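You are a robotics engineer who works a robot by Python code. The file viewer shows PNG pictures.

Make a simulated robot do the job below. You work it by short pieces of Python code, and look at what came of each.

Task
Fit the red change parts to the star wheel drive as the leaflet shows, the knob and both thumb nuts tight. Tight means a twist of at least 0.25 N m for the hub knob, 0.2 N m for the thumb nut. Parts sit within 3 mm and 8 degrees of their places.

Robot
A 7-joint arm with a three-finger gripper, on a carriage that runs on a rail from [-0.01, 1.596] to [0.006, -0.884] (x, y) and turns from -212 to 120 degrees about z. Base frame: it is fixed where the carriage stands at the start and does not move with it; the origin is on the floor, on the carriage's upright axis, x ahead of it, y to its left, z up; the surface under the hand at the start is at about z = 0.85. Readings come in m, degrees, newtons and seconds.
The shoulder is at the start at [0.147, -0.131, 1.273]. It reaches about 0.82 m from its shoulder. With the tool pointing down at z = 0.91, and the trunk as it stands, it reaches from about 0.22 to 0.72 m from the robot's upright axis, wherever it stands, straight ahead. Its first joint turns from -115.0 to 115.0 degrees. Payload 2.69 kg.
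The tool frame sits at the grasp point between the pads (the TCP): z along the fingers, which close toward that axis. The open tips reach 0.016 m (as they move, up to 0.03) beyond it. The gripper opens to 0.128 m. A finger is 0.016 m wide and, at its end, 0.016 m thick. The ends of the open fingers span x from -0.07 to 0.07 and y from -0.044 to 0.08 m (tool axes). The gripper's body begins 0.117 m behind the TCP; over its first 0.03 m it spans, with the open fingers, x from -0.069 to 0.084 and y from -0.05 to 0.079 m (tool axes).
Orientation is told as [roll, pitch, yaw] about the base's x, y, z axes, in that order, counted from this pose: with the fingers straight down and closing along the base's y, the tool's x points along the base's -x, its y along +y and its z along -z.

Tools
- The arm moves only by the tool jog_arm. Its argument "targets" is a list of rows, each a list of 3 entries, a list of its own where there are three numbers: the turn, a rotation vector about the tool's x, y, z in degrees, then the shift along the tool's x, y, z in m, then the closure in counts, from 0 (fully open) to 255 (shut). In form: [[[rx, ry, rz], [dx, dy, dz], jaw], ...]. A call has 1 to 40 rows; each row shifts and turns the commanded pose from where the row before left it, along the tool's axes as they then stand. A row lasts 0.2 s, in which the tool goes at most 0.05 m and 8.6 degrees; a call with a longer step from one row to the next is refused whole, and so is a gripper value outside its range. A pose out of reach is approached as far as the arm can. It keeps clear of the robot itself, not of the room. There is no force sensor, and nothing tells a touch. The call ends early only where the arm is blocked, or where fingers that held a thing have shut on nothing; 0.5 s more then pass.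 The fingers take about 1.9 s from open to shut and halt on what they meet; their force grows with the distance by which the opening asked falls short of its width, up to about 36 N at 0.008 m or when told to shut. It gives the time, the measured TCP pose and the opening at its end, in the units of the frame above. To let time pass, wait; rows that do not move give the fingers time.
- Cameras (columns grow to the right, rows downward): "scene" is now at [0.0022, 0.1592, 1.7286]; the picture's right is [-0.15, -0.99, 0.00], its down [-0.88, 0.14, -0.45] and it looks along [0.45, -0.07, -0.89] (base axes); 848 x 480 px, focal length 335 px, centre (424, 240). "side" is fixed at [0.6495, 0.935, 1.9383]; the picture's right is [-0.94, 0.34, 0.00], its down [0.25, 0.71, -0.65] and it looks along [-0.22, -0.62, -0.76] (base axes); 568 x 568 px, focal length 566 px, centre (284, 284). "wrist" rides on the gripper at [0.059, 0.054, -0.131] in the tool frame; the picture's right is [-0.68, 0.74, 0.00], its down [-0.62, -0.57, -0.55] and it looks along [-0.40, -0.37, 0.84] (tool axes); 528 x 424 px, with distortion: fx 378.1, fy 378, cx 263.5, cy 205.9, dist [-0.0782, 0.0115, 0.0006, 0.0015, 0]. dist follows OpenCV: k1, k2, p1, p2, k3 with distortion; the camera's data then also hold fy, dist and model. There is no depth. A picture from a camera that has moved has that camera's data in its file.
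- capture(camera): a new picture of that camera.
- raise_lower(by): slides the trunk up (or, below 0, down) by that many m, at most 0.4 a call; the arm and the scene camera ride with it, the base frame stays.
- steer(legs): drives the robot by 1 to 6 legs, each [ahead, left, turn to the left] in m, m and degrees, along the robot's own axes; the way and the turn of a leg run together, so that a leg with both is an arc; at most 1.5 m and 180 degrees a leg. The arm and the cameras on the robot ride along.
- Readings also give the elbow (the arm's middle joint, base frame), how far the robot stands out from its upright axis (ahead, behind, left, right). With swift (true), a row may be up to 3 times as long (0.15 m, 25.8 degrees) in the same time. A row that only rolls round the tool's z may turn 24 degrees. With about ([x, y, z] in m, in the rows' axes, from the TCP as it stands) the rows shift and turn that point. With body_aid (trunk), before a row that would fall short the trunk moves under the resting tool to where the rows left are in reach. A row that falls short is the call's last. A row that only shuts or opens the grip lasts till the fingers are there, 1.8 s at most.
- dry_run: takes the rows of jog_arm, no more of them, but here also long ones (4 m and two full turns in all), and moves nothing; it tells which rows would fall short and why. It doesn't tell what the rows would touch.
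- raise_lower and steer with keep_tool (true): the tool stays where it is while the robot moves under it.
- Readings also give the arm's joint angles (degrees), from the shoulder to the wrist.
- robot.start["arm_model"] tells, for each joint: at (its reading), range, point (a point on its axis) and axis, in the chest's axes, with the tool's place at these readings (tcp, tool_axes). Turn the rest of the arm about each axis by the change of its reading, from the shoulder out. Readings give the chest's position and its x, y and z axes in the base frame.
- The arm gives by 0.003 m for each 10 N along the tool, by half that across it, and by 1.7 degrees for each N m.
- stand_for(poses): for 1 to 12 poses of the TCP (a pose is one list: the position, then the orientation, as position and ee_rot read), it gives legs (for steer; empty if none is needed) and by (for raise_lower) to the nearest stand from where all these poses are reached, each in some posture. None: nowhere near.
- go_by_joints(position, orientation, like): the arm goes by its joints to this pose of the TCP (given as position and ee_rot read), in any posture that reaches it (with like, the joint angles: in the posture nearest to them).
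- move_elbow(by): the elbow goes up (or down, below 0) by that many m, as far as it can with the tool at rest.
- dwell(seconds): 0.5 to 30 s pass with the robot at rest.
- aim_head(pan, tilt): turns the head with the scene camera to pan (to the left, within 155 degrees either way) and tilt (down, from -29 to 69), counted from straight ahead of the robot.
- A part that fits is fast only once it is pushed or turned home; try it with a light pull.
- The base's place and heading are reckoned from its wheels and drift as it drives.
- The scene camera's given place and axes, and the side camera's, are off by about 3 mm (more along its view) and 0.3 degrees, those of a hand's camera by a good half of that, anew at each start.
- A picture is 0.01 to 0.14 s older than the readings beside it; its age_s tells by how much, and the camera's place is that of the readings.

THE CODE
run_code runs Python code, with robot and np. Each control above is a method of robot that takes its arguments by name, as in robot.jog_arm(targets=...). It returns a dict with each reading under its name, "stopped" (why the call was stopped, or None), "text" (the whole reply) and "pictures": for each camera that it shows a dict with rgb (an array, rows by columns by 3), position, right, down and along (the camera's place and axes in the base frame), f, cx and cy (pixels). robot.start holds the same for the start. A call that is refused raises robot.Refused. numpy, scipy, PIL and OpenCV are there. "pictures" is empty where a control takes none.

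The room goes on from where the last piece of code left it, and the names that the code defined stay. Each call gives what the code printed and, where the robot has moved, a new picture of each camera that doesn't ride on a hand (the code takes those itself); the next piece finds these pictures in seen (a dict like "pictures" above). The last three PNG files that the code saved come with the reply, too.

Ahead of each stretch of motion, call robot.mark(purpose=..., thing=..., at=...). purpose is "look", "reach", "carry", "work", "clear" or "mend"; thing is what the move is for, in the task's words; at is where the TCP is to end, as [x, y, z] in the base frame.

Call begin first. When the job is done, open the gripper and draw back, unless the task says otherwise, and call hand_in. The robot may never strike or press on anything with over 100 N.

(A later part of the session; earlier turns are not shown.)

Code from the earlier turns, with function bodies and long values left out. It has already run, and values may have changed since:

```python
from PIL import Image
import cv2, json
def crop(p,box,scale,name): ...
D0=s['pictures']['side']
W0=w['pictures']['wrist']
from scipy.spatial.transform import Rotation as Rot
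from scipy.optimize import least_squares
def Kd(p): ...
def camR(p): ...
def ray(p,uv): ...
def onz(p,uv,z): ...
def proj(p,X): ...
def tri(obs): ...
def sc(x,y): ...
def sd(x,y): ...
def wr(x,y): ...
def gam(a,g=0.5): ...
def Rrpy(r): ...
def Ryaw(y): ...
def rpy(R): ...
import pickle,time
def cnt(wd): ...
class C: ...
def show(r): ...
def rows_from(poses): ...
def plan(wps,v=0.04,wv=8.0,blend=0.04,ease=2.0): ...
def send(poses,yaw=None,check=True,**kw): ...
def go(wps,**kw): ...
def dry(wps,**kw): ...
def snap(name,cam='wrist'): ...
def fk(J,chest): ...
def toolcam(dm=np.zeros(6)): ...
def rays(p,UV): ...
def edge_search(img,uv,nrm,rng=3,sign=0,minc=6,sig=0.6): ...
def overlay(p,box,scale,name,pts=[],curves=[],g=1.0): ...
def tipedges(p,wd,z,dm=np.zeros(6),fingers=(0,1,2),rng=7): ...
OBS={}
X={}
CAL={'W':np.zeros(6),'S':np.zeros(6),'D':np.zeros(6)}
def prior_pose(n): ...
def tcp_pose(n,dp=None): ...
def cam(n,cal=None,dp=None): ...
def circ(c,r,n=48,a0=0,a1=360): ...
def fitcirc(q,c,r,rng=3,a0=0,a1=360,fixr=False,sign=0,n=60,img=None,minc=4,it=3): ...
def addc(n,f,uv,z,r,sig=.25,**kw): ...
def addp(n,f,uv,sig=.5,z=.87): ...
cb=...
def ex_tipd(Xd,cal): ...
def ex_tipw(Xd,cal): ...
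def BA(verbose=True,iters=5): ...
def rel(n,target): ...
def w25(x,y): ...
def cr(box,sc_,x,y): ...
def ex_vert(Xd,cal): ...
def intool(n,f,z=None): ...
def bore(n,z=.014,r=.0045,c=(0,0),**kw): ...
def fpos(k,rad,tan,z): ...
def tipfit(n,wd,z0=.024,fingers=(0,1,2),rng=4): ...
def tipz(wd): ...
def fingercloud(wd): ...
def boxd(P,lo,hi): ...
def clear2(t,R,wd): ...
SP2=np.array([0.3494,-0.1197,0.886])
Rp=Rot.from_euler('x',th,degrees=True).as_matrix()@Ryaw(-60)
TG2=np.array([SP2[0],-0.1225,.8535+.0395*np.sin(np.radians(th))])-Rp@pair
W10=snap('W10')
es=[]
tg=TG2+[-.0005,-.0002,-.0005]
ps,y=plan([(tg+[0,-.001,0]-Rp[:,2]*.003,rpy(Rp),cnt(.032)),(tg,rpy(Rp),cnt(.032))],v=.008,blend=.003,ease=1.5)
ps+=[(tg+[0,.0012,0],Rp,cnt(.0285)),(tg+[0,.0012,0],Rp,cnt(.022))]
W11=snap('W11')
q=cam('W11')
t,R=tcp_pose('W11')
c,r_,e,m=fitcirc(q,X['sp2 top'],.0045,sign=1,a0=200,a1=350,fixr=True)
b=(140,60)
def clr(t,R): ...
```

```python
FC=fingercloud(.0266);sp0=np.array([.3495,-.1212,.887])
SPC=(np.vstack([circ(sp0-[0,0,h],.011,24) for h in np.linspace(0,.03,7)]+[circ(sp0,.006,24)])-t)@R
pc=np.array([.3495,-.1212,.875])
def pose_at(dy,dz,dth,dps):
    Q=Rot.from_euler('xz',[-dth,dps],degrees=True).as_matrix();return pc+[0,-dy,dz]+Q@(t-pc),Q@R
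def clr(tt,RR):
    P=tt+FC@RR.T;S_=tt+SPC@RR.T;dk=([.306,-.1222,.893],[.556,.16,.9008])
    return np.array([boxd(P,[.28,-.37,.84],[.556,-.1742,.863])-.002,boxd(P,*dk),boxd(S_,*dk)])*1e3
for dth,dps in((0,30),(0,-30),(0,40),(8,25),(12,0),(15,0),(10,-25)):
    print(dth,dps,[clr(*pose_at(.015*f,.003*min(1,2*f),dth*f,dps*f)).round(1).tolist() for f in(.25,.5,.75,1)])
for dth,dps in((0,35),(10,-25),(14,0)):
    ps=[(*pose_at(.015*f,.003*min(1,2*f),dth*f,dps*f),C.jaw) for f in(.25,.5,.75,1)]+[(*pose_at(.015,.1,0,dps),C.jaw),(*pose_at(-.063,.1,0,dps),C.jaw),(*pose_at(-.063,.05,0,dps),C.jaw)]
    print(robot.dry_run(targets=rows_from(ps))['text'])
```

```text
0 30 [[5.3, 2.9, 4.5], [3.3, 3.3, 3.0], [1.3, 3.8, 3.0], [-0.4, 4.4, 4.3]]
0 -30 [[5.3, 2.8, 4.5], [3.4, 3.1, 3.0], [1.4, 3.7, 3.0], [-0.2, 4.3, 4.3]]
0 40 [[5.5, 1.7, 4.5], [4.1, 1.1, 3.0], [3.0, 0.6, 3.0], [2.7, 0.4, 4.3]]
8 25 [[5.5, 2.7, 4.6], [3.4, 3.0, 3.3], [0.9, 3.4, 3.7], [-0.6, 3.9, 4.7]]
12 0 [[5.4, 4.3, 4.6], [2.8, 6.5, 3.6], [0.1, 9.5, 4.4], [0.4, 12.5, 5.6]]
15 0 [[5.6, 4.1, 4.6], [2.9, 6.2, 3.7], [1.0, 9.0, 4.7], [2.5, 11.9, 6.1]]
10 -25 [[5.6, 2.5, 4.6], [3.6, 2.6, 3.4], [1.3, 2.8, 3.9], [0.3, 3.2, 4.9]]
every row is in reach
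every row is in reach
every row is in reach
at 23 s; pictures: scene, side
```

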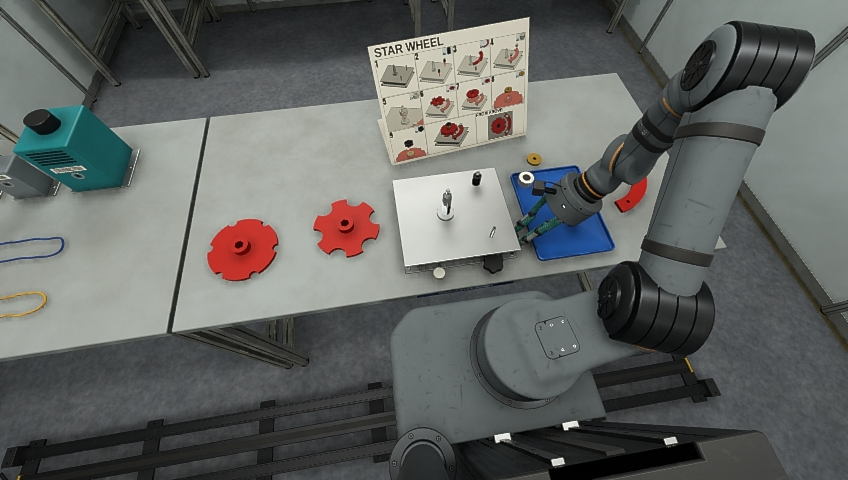

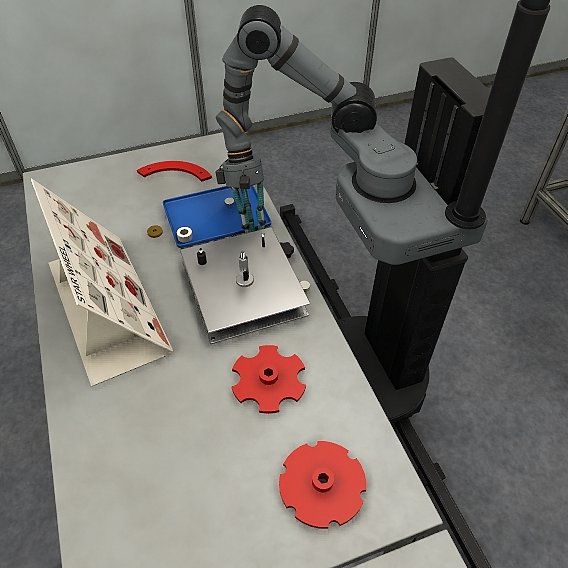

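```python
seq=[(.0015,.001,1),(.0045,.003,5),(.0085,.0045,11),(.0135,.0055,15),(.019,.009,15),(.021,.02,12),(.02,.04,7),(.015,.063,3),(.005,.084,0),(-.012,.098,0),(-.03,.103,0),(-.042,.103,0),(-.047,.102,0)]
off=C.p-t
for a in seq[:8]:print(a,clr(*pose_at(*a,0)).round(1))
ps=[(pose_at(*a,0)[0]+off,Rot.from_euler('x',-a[2],degrees=True).as_matrix()@Rp,C.jaw) for a in seq]
robot.mark(purpose='carry',thing='second spacer',at=[0.3497,-0.0824,0.941])
r=send(ps)
W12=snap('W12');crop(gam(W12['rgb'],.7),(0,0,528,424),2.5,'a.png');crop(gam(W12['rgb'],.7),(200,70,320,190),9,'b.png')
D12=snap('D12','side');crop(gam(D12['rgb'],.7),(230,190,300,260),12,'c.png')
```

```text
(0.0015, 0.001, 1) [7. 3. 5.]
(0.0045, 0.003, 5) [5.6 3.9 3.3]
(0.0085, 0.0045, 11) [3.9 6.  2.7]
(0.0135, 0.0055, 15) [5.  9.9 3.3]
(0.019, 0.009, 15) [ 8.5 14.6  4.3]
(0.021, 0.02, 12) [17.4 15.6  7.7]
(0.02, 0.04, 7) [34.1 20.5  9.7]
(0.015, 0.063, 3) [54.6 37.1 19.1]
t 26.0 stop None pos [0.3481, -0.0976, 0.995] rot [14.5, 23.2, -57.2] w 0.0266 J [71.1, -53.2, 18.8, 138.3, 30.4, 46.5, -7.0] chest 1.1832
   cmd [ 0.3489 -0.0977  0.9943] [ 14.29  23.15 -57.06] 211
at 26 s; pictures: scene, side, a.png, b.png, c.png
```

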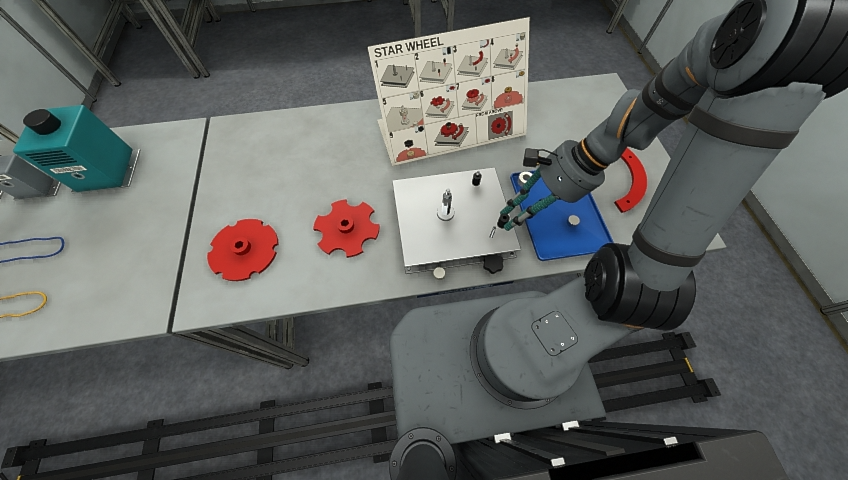

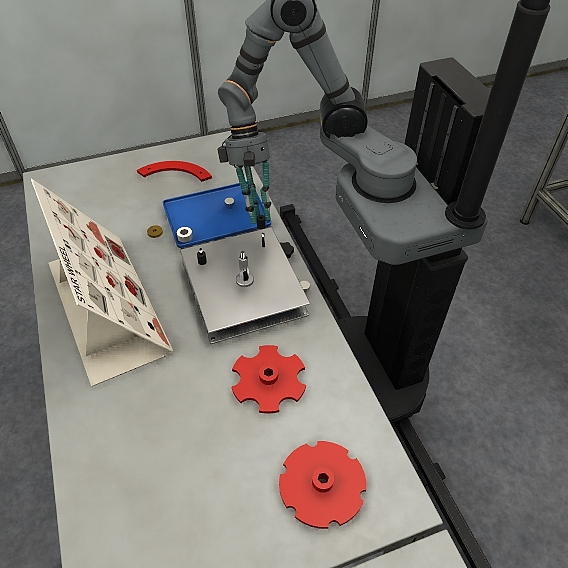

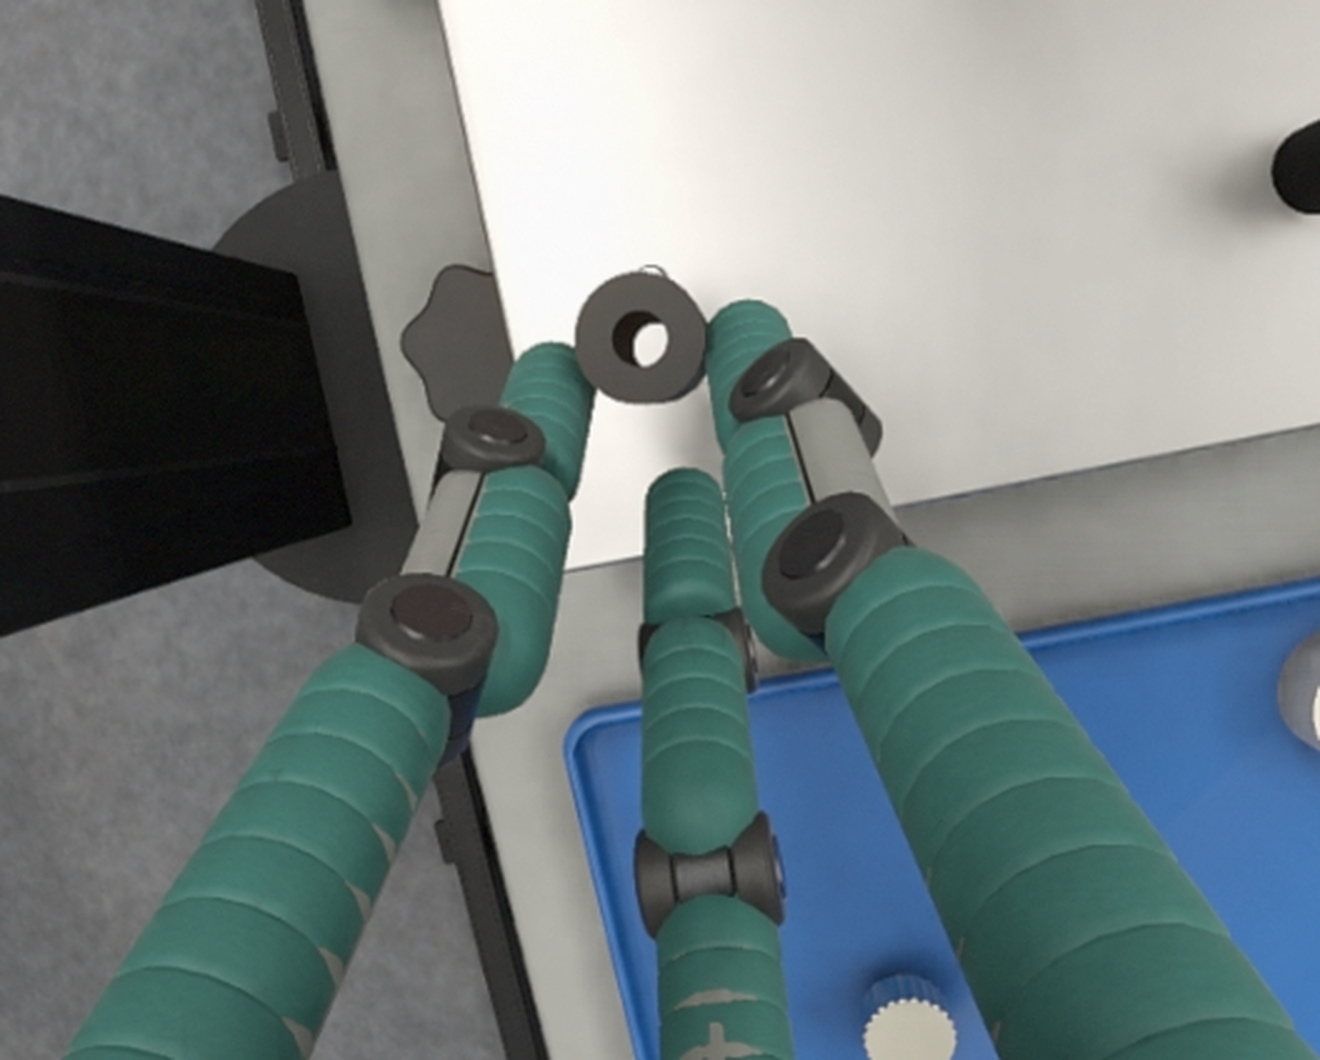

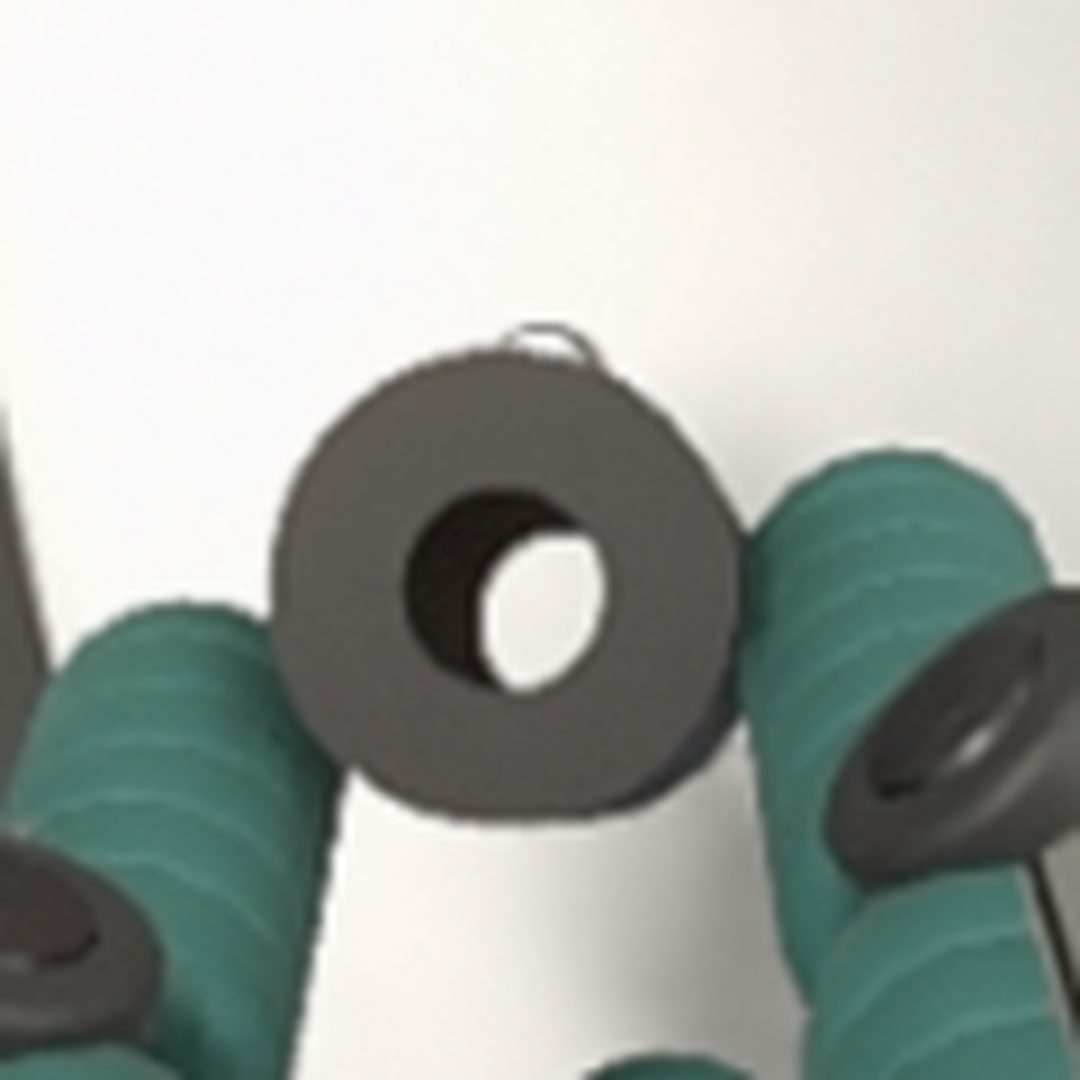

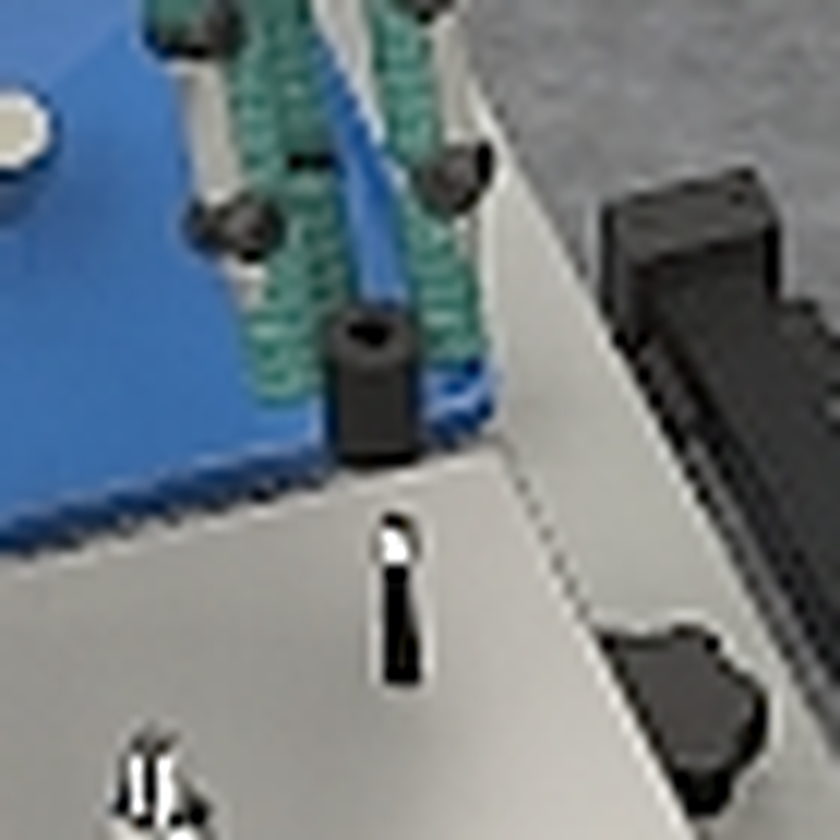

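```python
es=[];b=(200,70)
es.append(addc('W12','nut tray',None,.879,.0135,sign=-1,a0=5,a1=175,sig=.5))
es.append(addc('W12','stud near top',cr(b,9,541,388),.946,.0039,sign=1,a0=15,a1=105,sig=.4,fixr=True,rng=1.2))
BA(['stud near top','stud far top','nut tray'])
q=cam('W12');t,R=tcp_pose('W12');zt=t[2]-(.8928-.8874)
c1,r1,e,m=fitcirc(q,onz(q,cr(b,9,507,590),zt),.011,sign=1,a0=20,a1=170);print('top',c1,r1,m);es.append(e)
c1,r1,e,m=fitcirc(q,c1,.0045,sign=0,rng=1.5);print('bore top',c1,r1,m);es.append(e)
c2,r2,e,m=fitcirc(q,c1-[0,0,.03],r1,sign=-1,a0=80,a1=205,fixr=True);print('bore bottom',c2,m);es.append(e)
print(t,C.p)
overlay(W12,(200,70,320,190),9,'a.png',pts=es,g=.7)
```

```text
W12 nut tray [ 0.3765 -0.2875  0.8782] r 0.0138 res 0.25 n 60
W12 stud near top [ 0.3486 -0.0581  0.946 ] r 0.0039 res 0.00 n 60
chi2 55.4 n 109
W [0.72 0.06 0.37] [ 0.097 -0.154 -0.015] sd [0.28 0.28 0.38]
S [ 1.56 -1.71  2.57] [-0.033 -0.154  0.138] sd [2.28 2.13 2.79]
D [-0.99 -1.11  3.68] [-0.149  0.258  0.088] sd [2.39 2.68 2.96]
nut tray         [ 0.3767 -0.288   0.8781] [0.35 0.34 0.64] 8 {}
stud far top     [ 0.5117 -0.0576  0.9462] [0.41 0.32 0.92] 3 {}
stud near top    [ 0.3492 -0.0582  0.9473] [0.32 0.37 0.71] 4 {}
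top [ 0.3488 -0.0727  0.9895] 0.01085012194631483 0.09622125711567664
bore top [ 0.3489 -0.0729  0.9895] 0.0046146626565572125 0.08742617092247701
bore bottom [ 0.3488 -0.0726  0.9595] 0.09630765426543887
[ 0.3485 -0.0974  0.9949] [ 0.3489 -0.0977  0.9943]
at 26 s; pictures: a.png
```

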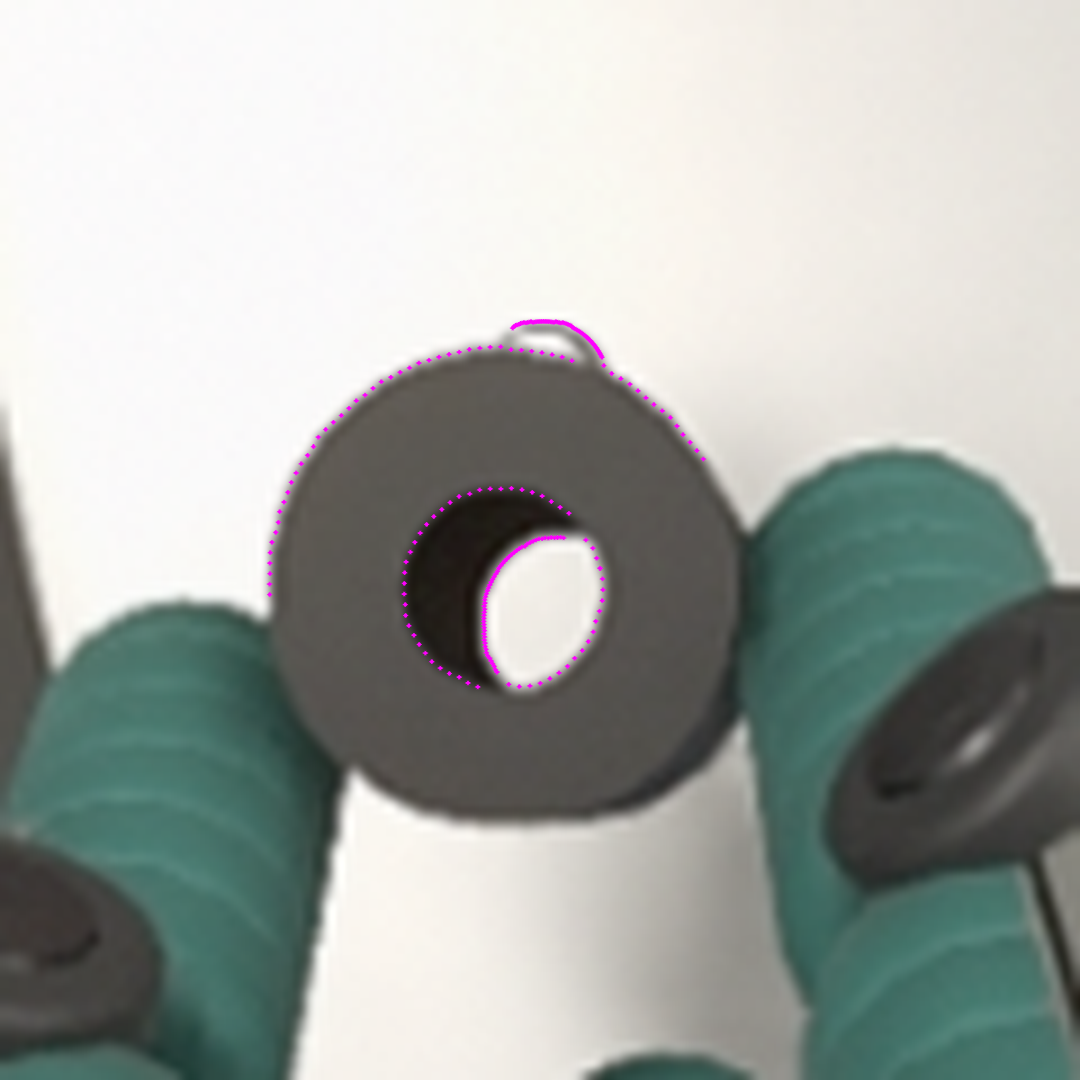

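```python
r=go([([0.3489,-0.0826,0.990],rpy(Rp),C.jaw),([0.3489,-0.0826,0.9835],rpy(Rp),C.jaw)],v=.008,blend=.006,ease=1.5)
W13=snap('W13');es=[addc('W13','nut tray',None,.879,.0135,sign=-1,a0=25,a1=155,sig=.6,fixr=True)];OBS.pop(('W13','nut tray'))
q=cam('W13');t3,R3=tcp_pose('W13');cb=t3+R3@R.T@(c2-t);print(cb,t3)
overlay(W13,(235,115,280,160),22,'a.png',g=.7,curves=[proj(q,circ(np.r_[cb[:2],.947],.003)),proj(q,circ(np.r_[cb[:2],.946],.004))])
crop(gam(W13['rgb'],1),(235,115,280,160),22,'b.png')
```

```text
t 27.3 stop None pos [0.3492, -0.0827, 0.9824] rot [14.2, 23.1, -57.1] w 0.0266 J [74.8, -61.5, 21.5, 137.4, 35.3, 43.6, -6.1] chest 1.1832
   cmd [ 0.3489 -0.0826  0.9835] [ 14.29  23.15 -57.06] 211
Traceback (most recent call last):
  File "code31", line 3, in <module>
    W13=snap('W13');es=[addc('W13','nut tray',None,.879,.0135,sign=-1,a0=25,a1=155,sig=.6,fixr=True)];OBS.pop(('W13','nut tray'))
                        ~~~~^^^^^^^^^^^^^^^^^^^^^^^^^^^^^^^^^^^^^^^^^^^^^^^^^^^^^^^^^^^^^^^^^^^^^^^^
  File "code10", line 37, in addc
    c,rr,e,m=fitcirc(q,c0,r,**kw);OBS[n,f]=(proj(q,c)[0],sig);X.setdefault(f,c);print(n,f,c,'r %.4f res %.2f n %d'%(rr,m,len(e)));return e
             ~~~~~~~^^^^^^^^^^^^^
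  File "code10", line 31, in fitcirc
    o,v=rays(q,e);P=o+v*((c[2]-o[2])/v[:,2])[:,None];px=np.linalg.norm(c-o)/q['f']
        ~~~~^^^^^
  File "code9", line 7, in rays
    K,d=Kd(p);n=cv2.undistortPointsIter(np.array(UV,float).reshape(-1,1,2),K,d,None,None,(3,30,1e-9))[:,0]
                ~~~~~~~~~~~~~~~~~~~~~~~^^^^^^^^^^^^^^^^^^^^^^^^^^^^^^^^^^^^^^^^^^^^^^^^^^^^^^^^^^^^^^
cv2.error: OpenCV(4.12.0) /io/opencv/modules/calib3d/src/undistort.dispatch.cpp:347: error: (-215:Assertion failed) CV_IS_MAT(_src) && CV_IS_MAT(_dst) && (_src->rows == 1 || _src->cols == 1) && (_dst->rows == 1 || _dst->cols == 1) && _src->cols + _src->rows - 1 == _dst->rows + _dst->cols - 1 && (CV_MAT_TYPE(_src->type) == CV_32FC2 || CV_MAT_TYPE(_src->type) == CV_64FC2) && (CV_MAT_TYPE(_dst->type) == CV_32FC2 || CV_MAT_TYPE(_dst->type) == CV_64FC2) in function 'cvUndistortPointsInternal'
at 27 s; pictures: scene, side
```

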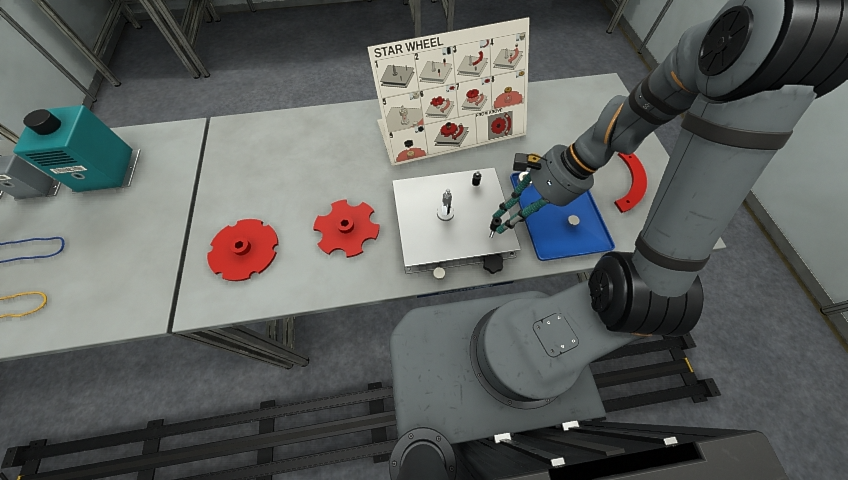

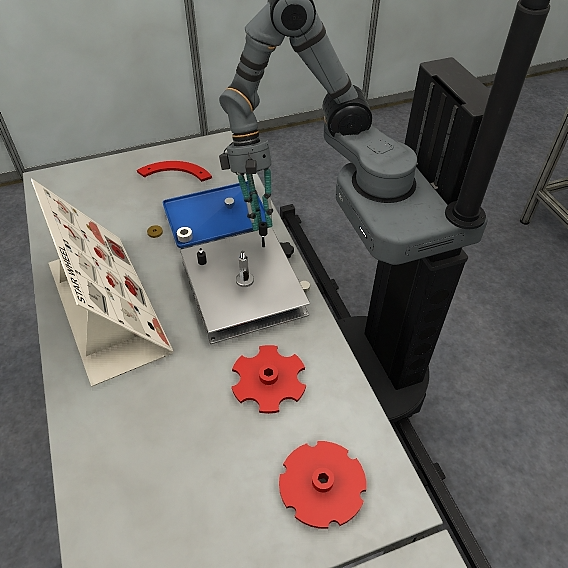

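```python
q=cam('W13');t3,R3=tcp_pose('W13');cb=t3+R3@R.T@(c2-t);print(cb,t3)
overlay(W13,(235,115,280,160),18,'a.png',g=.7,curves=[proj(q,circ(np.r_[cb[:2],.947],.003)),proj(q,circ(np.r_[cb[:2],.946],.004))])
crop(gam(W13['rgb'],1),(235,115,280,160),18,'b.png')
```

```text
[ 0.3494 -0.0584  0.9476] [ 0.3492 -0.0832  0.9831]
at 27 s; pictures: a.png, b.png
```

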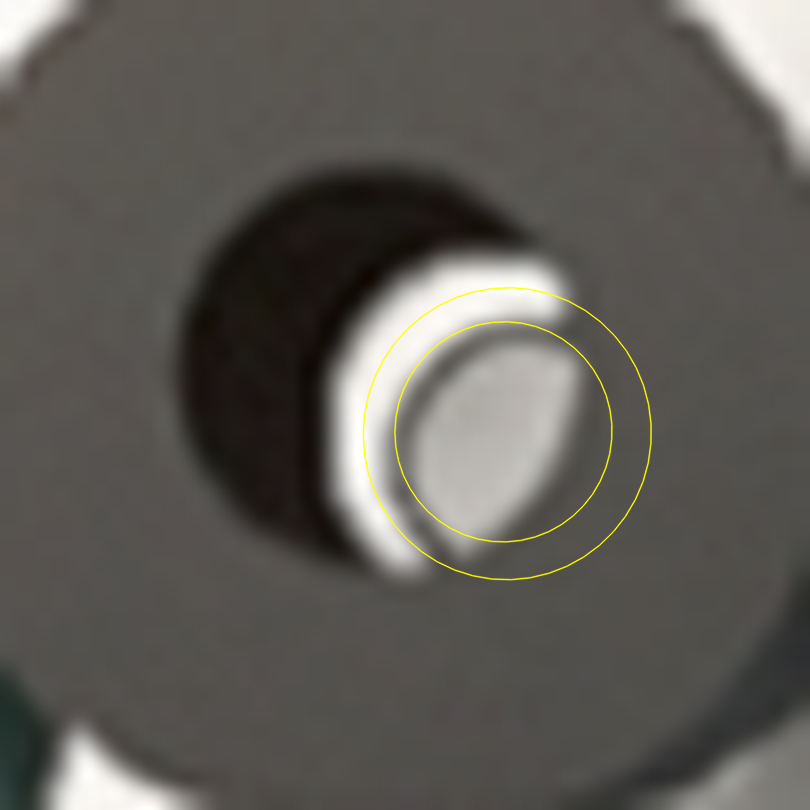

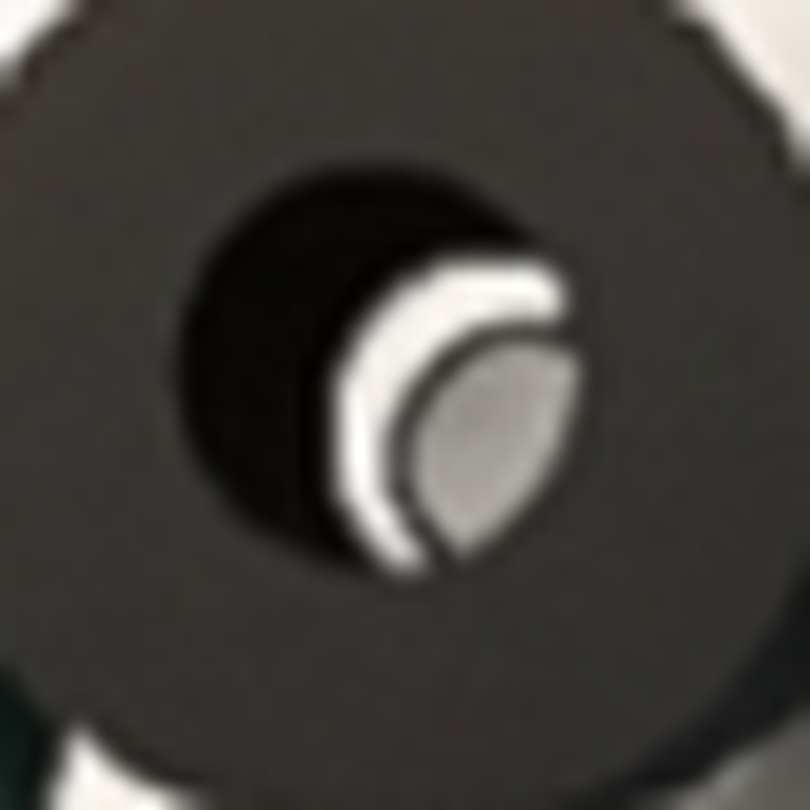

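```python
xy=[0.3492,-0.0835]
ps=[(np.r_[xy,z],Rp,C.jaw) for z in(.983,.9815,.979,.976)]
r=send(ps);W14=snap('W14');q=cam('W14');t4,R4=tcp_pose('W14');cp=t4+R4@R.T@(c1-t)
cc,_,e,m=fitcirc(q,cp,.0108,sign=1,a0=20,a1=170,fixr=True);print(cc-cp,t4)
if np.linalg.norm(cc-cp)<.0008 and t4[2]<.978:
    r=go([(np.r_[xy,.941],rpy(Rp),C.jaw)],v=.01,ease=1.5)
W15=snap('W15');crop(gam(W15['rgb'],.7),(160,60,360,260),5,'b.png')
```

```text
t 28.3 stop None pos [0.3489, -0.0831, 0.9764] rot [14.1, 23.1, -57.1] w 0.0266 J [75.0, -61.6, 22.9, 137.3, 36.8, 42.5, -7.5] chest 1.1832
   cmd [ 0.3492 -0.0835  0.976 ] [ 14.29  23.15 -57.06] 211
[-0.0001  0.0002  0.    ] [ 0.3491 -0.0837  0.9776]
t 29.6 stop None pos [0.3497, -0.0831, 0.9409] rot [14.4, 23.2, -57.1] w 0.0266 J [77.4, -64.8, 31.0, 136.8, 47.8, 36.9, -16.4] chest 1.1832
   cmd [ 0.3492 -0.0835  0.941 ] [ 14.29  23.15 -57.06] 211
at 30 s; pictures: scene, side, b.png
```

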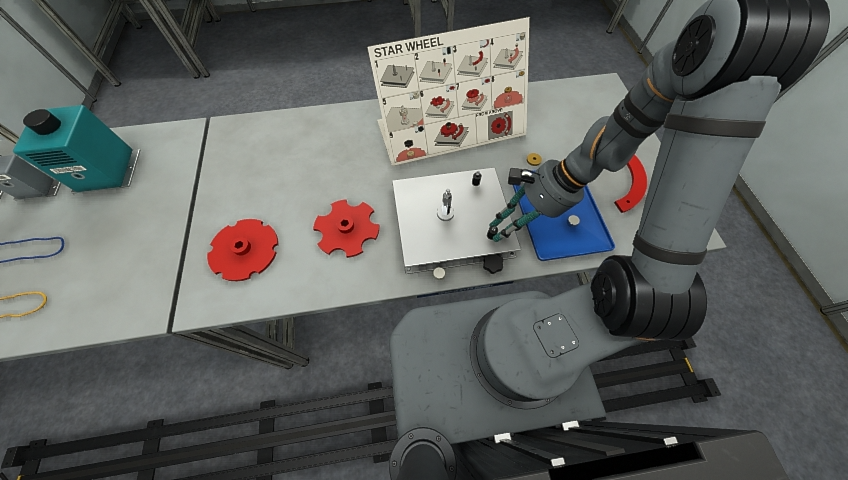

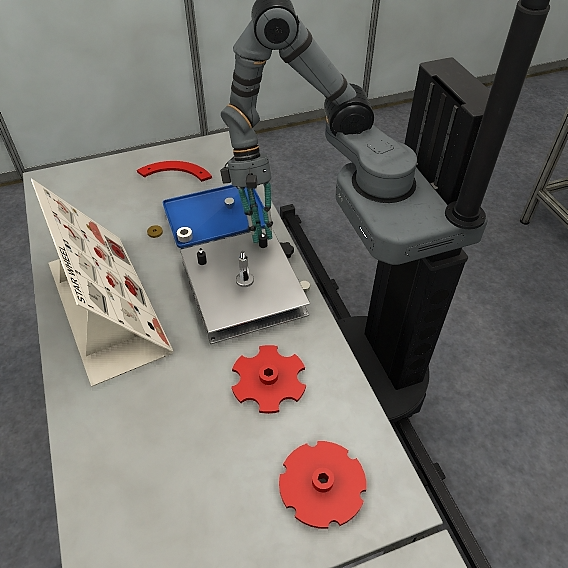

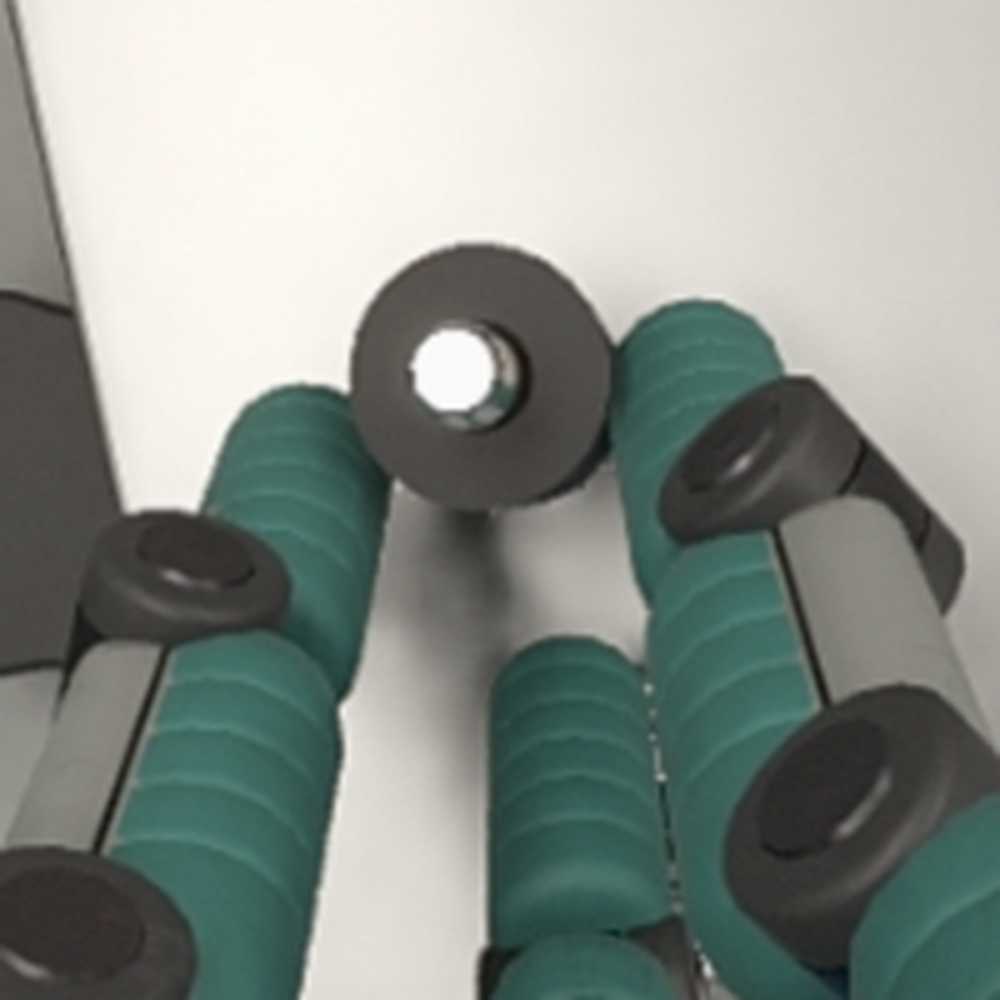

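```python
addc('W15','stud near top',None,.947,.003,sign=-1,rng=3)
h1,h2=X['guide hole near'],X['guide hole far'];d=(h2-h1)[:2];L=np.linalg.norm(d);nrm=np.array([-d[1],d[0]])/L;print(L,np.degrees(np.arctan2(*nrm[::-1])))
sm=(X['stud near top']+X['stud far top'])/2;print('studs',np.linalg.norm(X['stud near top']-X['stud far top']),X['shaft top']-sm)
GC=np.r_[(h1+h2)[:2]/2+nrm*.0975,.861]
q=cam('W0');a=np.degrees(np.arctan2(-nrm[1],-nrm[0]));RR={}
for nm_,r0 in(('in',.11),('out',.145)):
    uv=proj(q,circ(GC,r0,40,a-45,a+45));nr=proj(q,circ(GC,r0+.001,40,a-45,a+45))-uv;nr/=np.linalg.norm(nr,axis=1)[:,None]
    im=W0['rgb'][...,0].astype(float)-W0['rgb'][...,1]*.6
    e,ok=edge_search(im,uv,nr,rng=5);P=np.array([onz(q,u,.861) for u in e[ok]]);rr=np.linalg.norm((P-GC)[:,:2],axis=1);RR[nm_]=np.median(rr);print(nm_,rr[::5],RR[nm_])
def ggrip(Ri,Ro):
    f=lambda x:[x[0]+x[1]-(Ro+.008),np.hypot(x[0]-x[1]/2,.866*x[1])-(Ri-.008)]
    return least_squares(f,[.12,.035]).x
g=ggrip(RR['in'],RR['out']);print('centre radius',g[0],'opening',2*(g[1]-.008))
GT=GC[:2]-nrm*g[0];gy=np.degrees(np.arctan2(*nrm[::-1]))-150;print(GT,gy)
tc=toolcam(CAL['W']);Rg=Ryaw(gy);tg=np.r_[GT,.882]
print('holes in wrist picture',proj(tc,(np.array([h1,h2])-tg)@Rg))
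im=np.zeros((424,528,3),np.uint8)
for u in proj(tc,fingercloud(2*(g[1]-.008))):cv2.circle(im,tuple(u.astype(int).tolist()),1,(0,200,0),-1)
for u in proj(tc,(np.array([h1,h2])-tg)@Rg):cv2.circle(im,tuple(u.astype(int).tolist()),9,(255,0,0),1)
Image.fromarray(im).save('a.png')
```

```text
W15 stud near top [ 0.3492 -0.0593  0.9473] r 0.0031 res 0.09 n 60
0.16263415688792124 63.8191215089821
studs 0.16243503283130256 [-0.0015  0.0973  0.0576]
in [0.1087 0.1094 0.1095 0.1095 0.11   0.1098 0.1094 0.1094] 0.10951343571383566
out [0.1455 0.1453 0.1456 0.146  0.146  0.1464 0.1461 0.1464] 0.14607074590492064
centre radius 0.1152042757007489 opening 0.0617329404083435
[ 0.483  -0.5139] -86.18087849101789
holes in wrist picture [[ 83.6661 172.5458]
 [449.4251  95.7361]]
at 30 s; pictures: a.png
```

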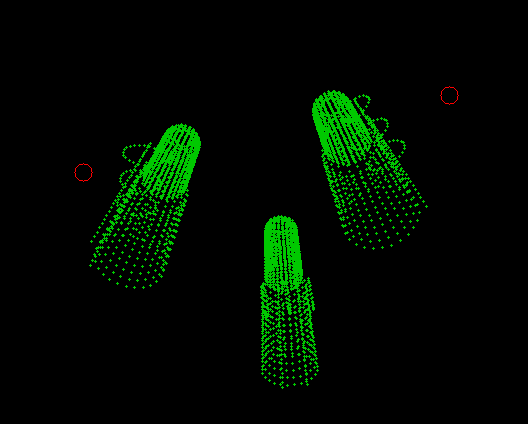

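```python
robot.mark(purpose='clear',thing='second spacer',at=(C.p+[0,-.03,.04]).tolist())
r=send([(C.p.copy(),C.R,cnt(0.031))])
robot.mark(purpose='reach',thing='red guide',at=[GT[0],GT[1],0.882])
r=go([(C.p+[0,-.035,.04],rpy(Rp),cnt(.036)),([GT[0]-.005,GT[1]+.015,.975],gy,cnt(.078)),([GT[0],GT[1],.915],gy,cnt(.078))],blend=[.02,.06])
W16=snap('W16');crop(W16,(0,0,528,424),2.5,'a.png')
```

```text
t 30.2 stop None pos [0.3496, -0.0832, 0.9409] rot [14.4, 23.2, -57.1] w 0.0313 J [77.5, -64.8, 31.0, 136.8, 47.8, 36.9, -16.4] chest 1.1832
   cmd [ 0.3492 -0.0835  0.941 ] [ 14.29  23.15 -57.06] 193
t 33.6 stop None pos [0.4821, -0.5146, 0.9154] rot [0.0, 0.2, -86.1] w 0.0781 J [56.8, -8.2, 69.6, 42.4, -23.0, 80.7, 14.5] chest 1.1832
   cmd [ 0.483  -0.5139  0.915 ] [  0.     0.   -86.18] 100
at 34 s; pictures: scene, side, a.png
```

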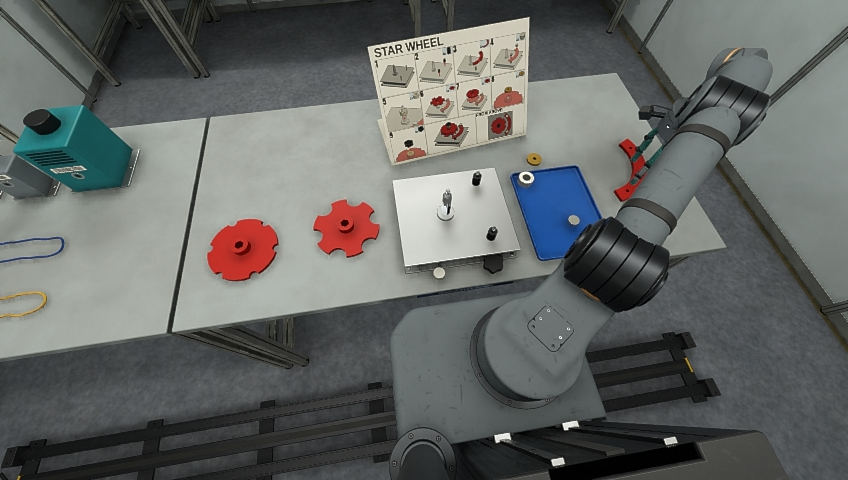

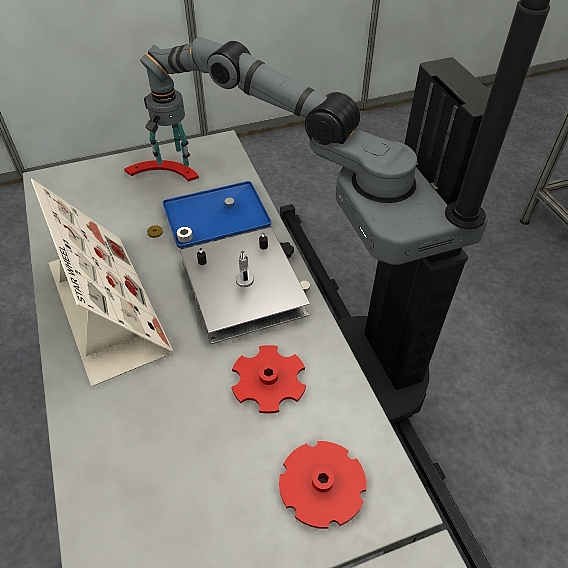

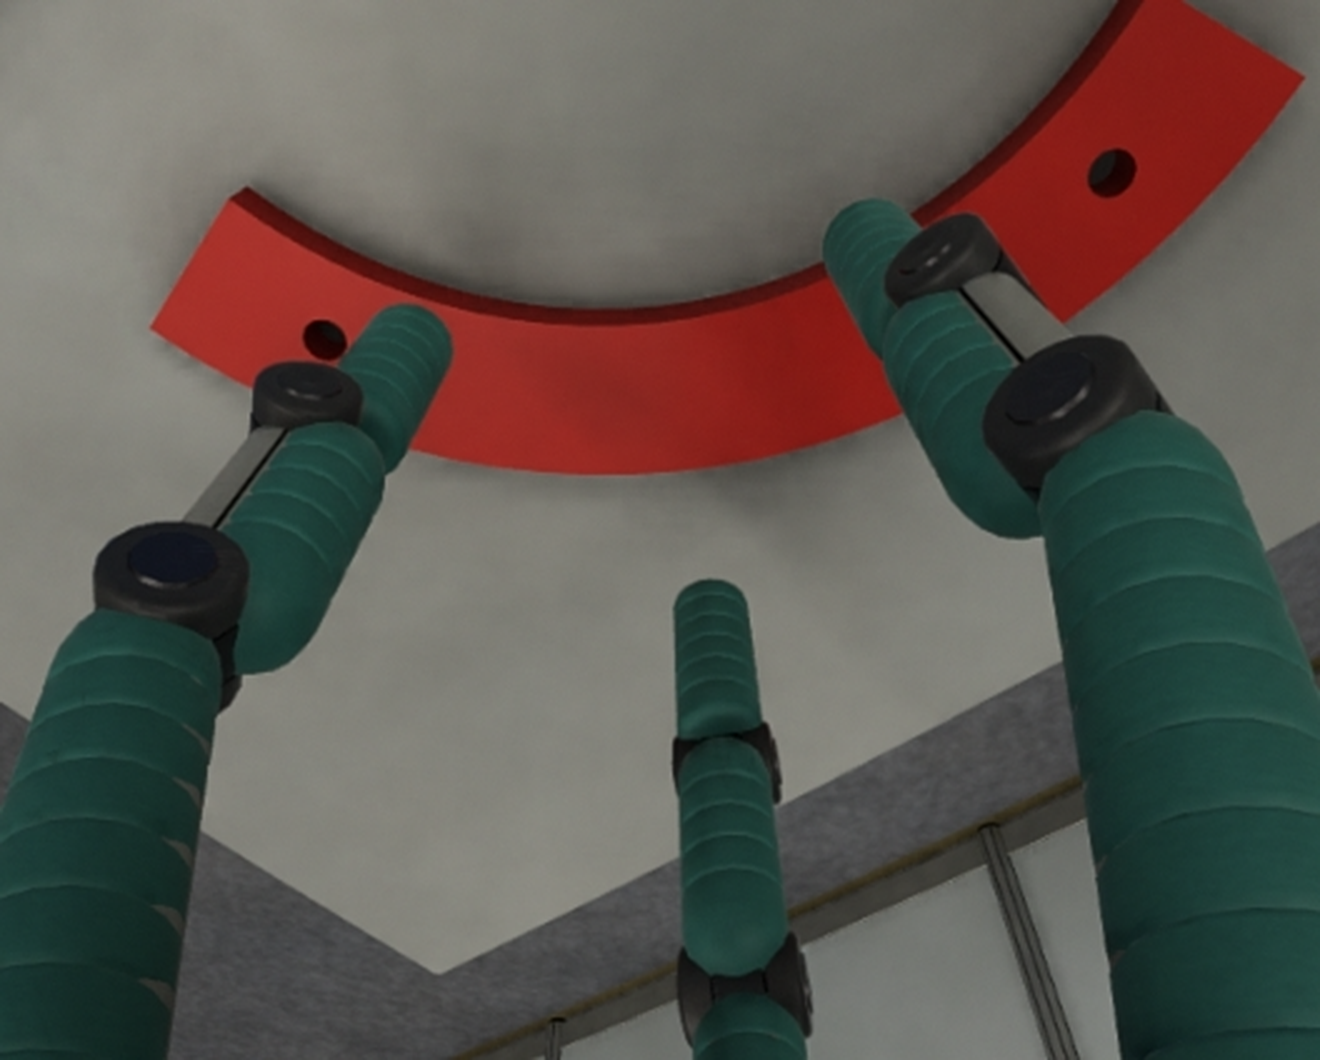

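```python
q=cam('W16');W16b=snap('W16b');print('change',np.abs(cv2.blur(W16b['rgb'].astype(float)-W16['rgb'],(5,5))).max())
for z in(.858,.86,.862):
    ha,ra,e1,m1=fitcirc(q,onz(q,w25(325,339),z),.0045,sign=0);hb,rb,e2,m2=fitcirc(q,onz(q,w25(1112,172),z),.0045,sign=0)
    print(z,ha,hb,ra,rb,np.linalg.norm(ha-hb))
print('corner top',onz(q,w25(231,198),.86),[onz(q,w25(246,186),z) for z in(.848,.85,.852)])
tipfit('W16',.078,.023)
S16=snap('S16','scene');D16=snap('D16','side')
df=np.abs(cv2.GaussianBlur(D16['rgb'].astype(float)-D0['rgb'],(3,3),0)).max(2)
Image.fromarray(np.clip(df*4,0,255).astype(np.uint8)).resize((1136,1136)).save('a.png')
```

```text
change 143.36
0.858 [ 0.426  -0.4675  0.858 ] [ 0.5743 -0.5407  0.858 ] 0.004689299939556377 0.004747768401523821 0.165415554353831
0.86 [ 0.4271 -0.4674  0.86  ] [ 0.5739 -0.5398  0.86  ] 0.004638767398152839 0.004697818973914593 0.16366357169648665
0.862 [ 0.4283 -0.4672  0.862 ] [ 0.5735 -0.5388  0.862 ] 0.004590755448764236 0.0046467901148684685 0.16191483881875973
corner top [ 0.4357 -0.4351  0.86  ] [array([ 0.434 , -0.4345,  0.848 ]), array([ 0.435 , -0.4347,  0.85  ]), array([ 0.436 , -0.4349,  0.852 ])]
W16 opening 0.0784 tip 0.028 0.11
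at 34 s; pictures: a.png
```

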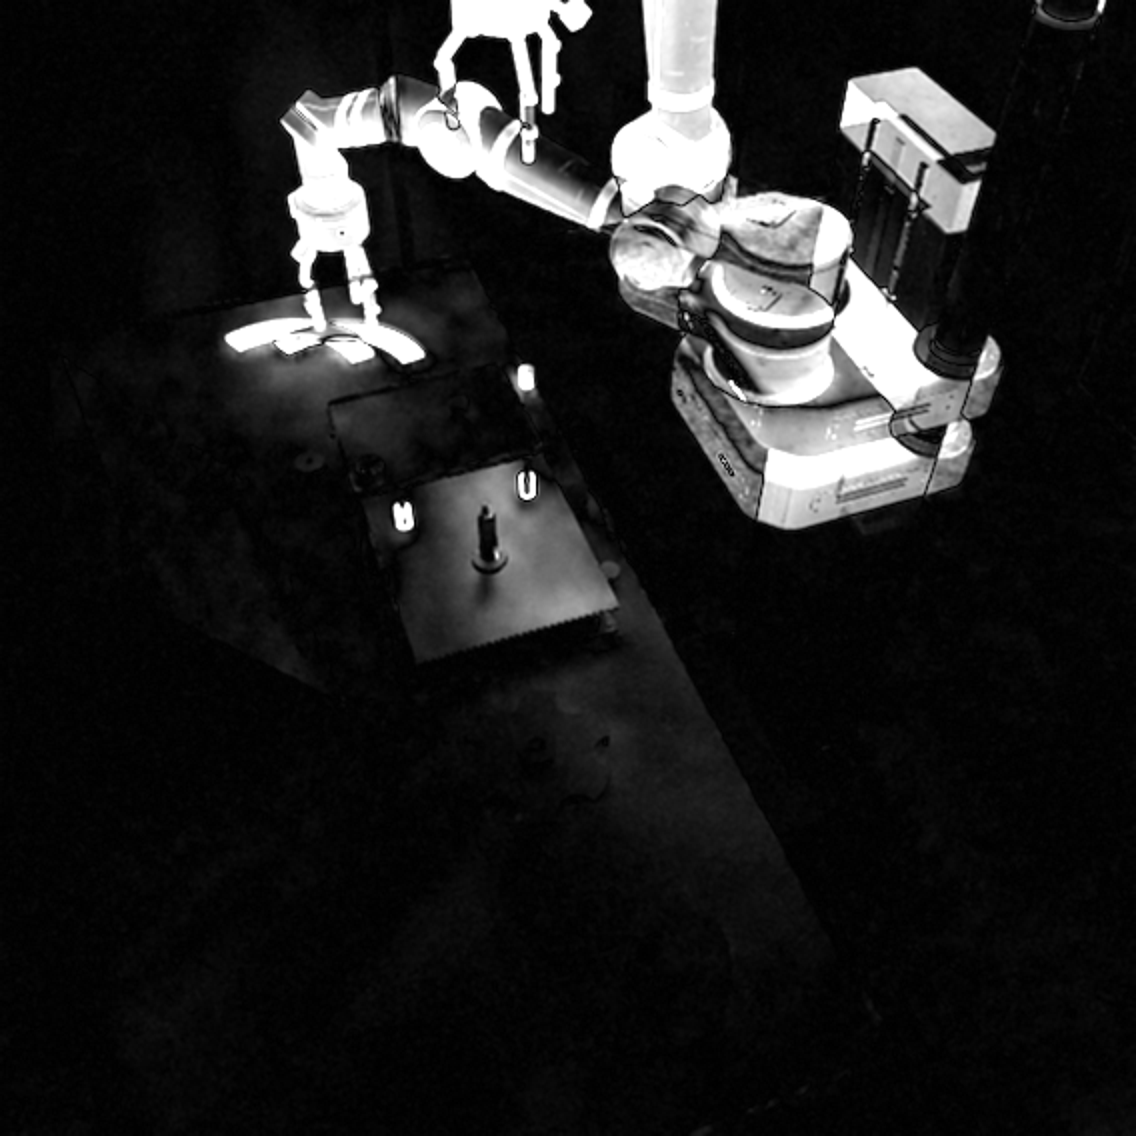

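```python
W17=snap('W17');time.sleep(.5);W17b=snap('W17b')
print('change',np.abs(cv2.blur(W17['rgb'].astype(float)-W16b['rgb'],(5,5))).max(),np.abs(cv2.blur(W17['rgb'].astype(float)-W17b['rgb'],(5,5))).max())
S17=snap('S17','scene');D17=snap('D17','side')
crop(W17,(0,0,528,424),2.5,'a.png');crop(D17,(90,120,230,200),9,'b.png');crop(S17,(570,110,690,220),8,'c.png')
```

```text
change 7.32 7.76
at 34 s; pictures: a.png, b.png, c.png
```

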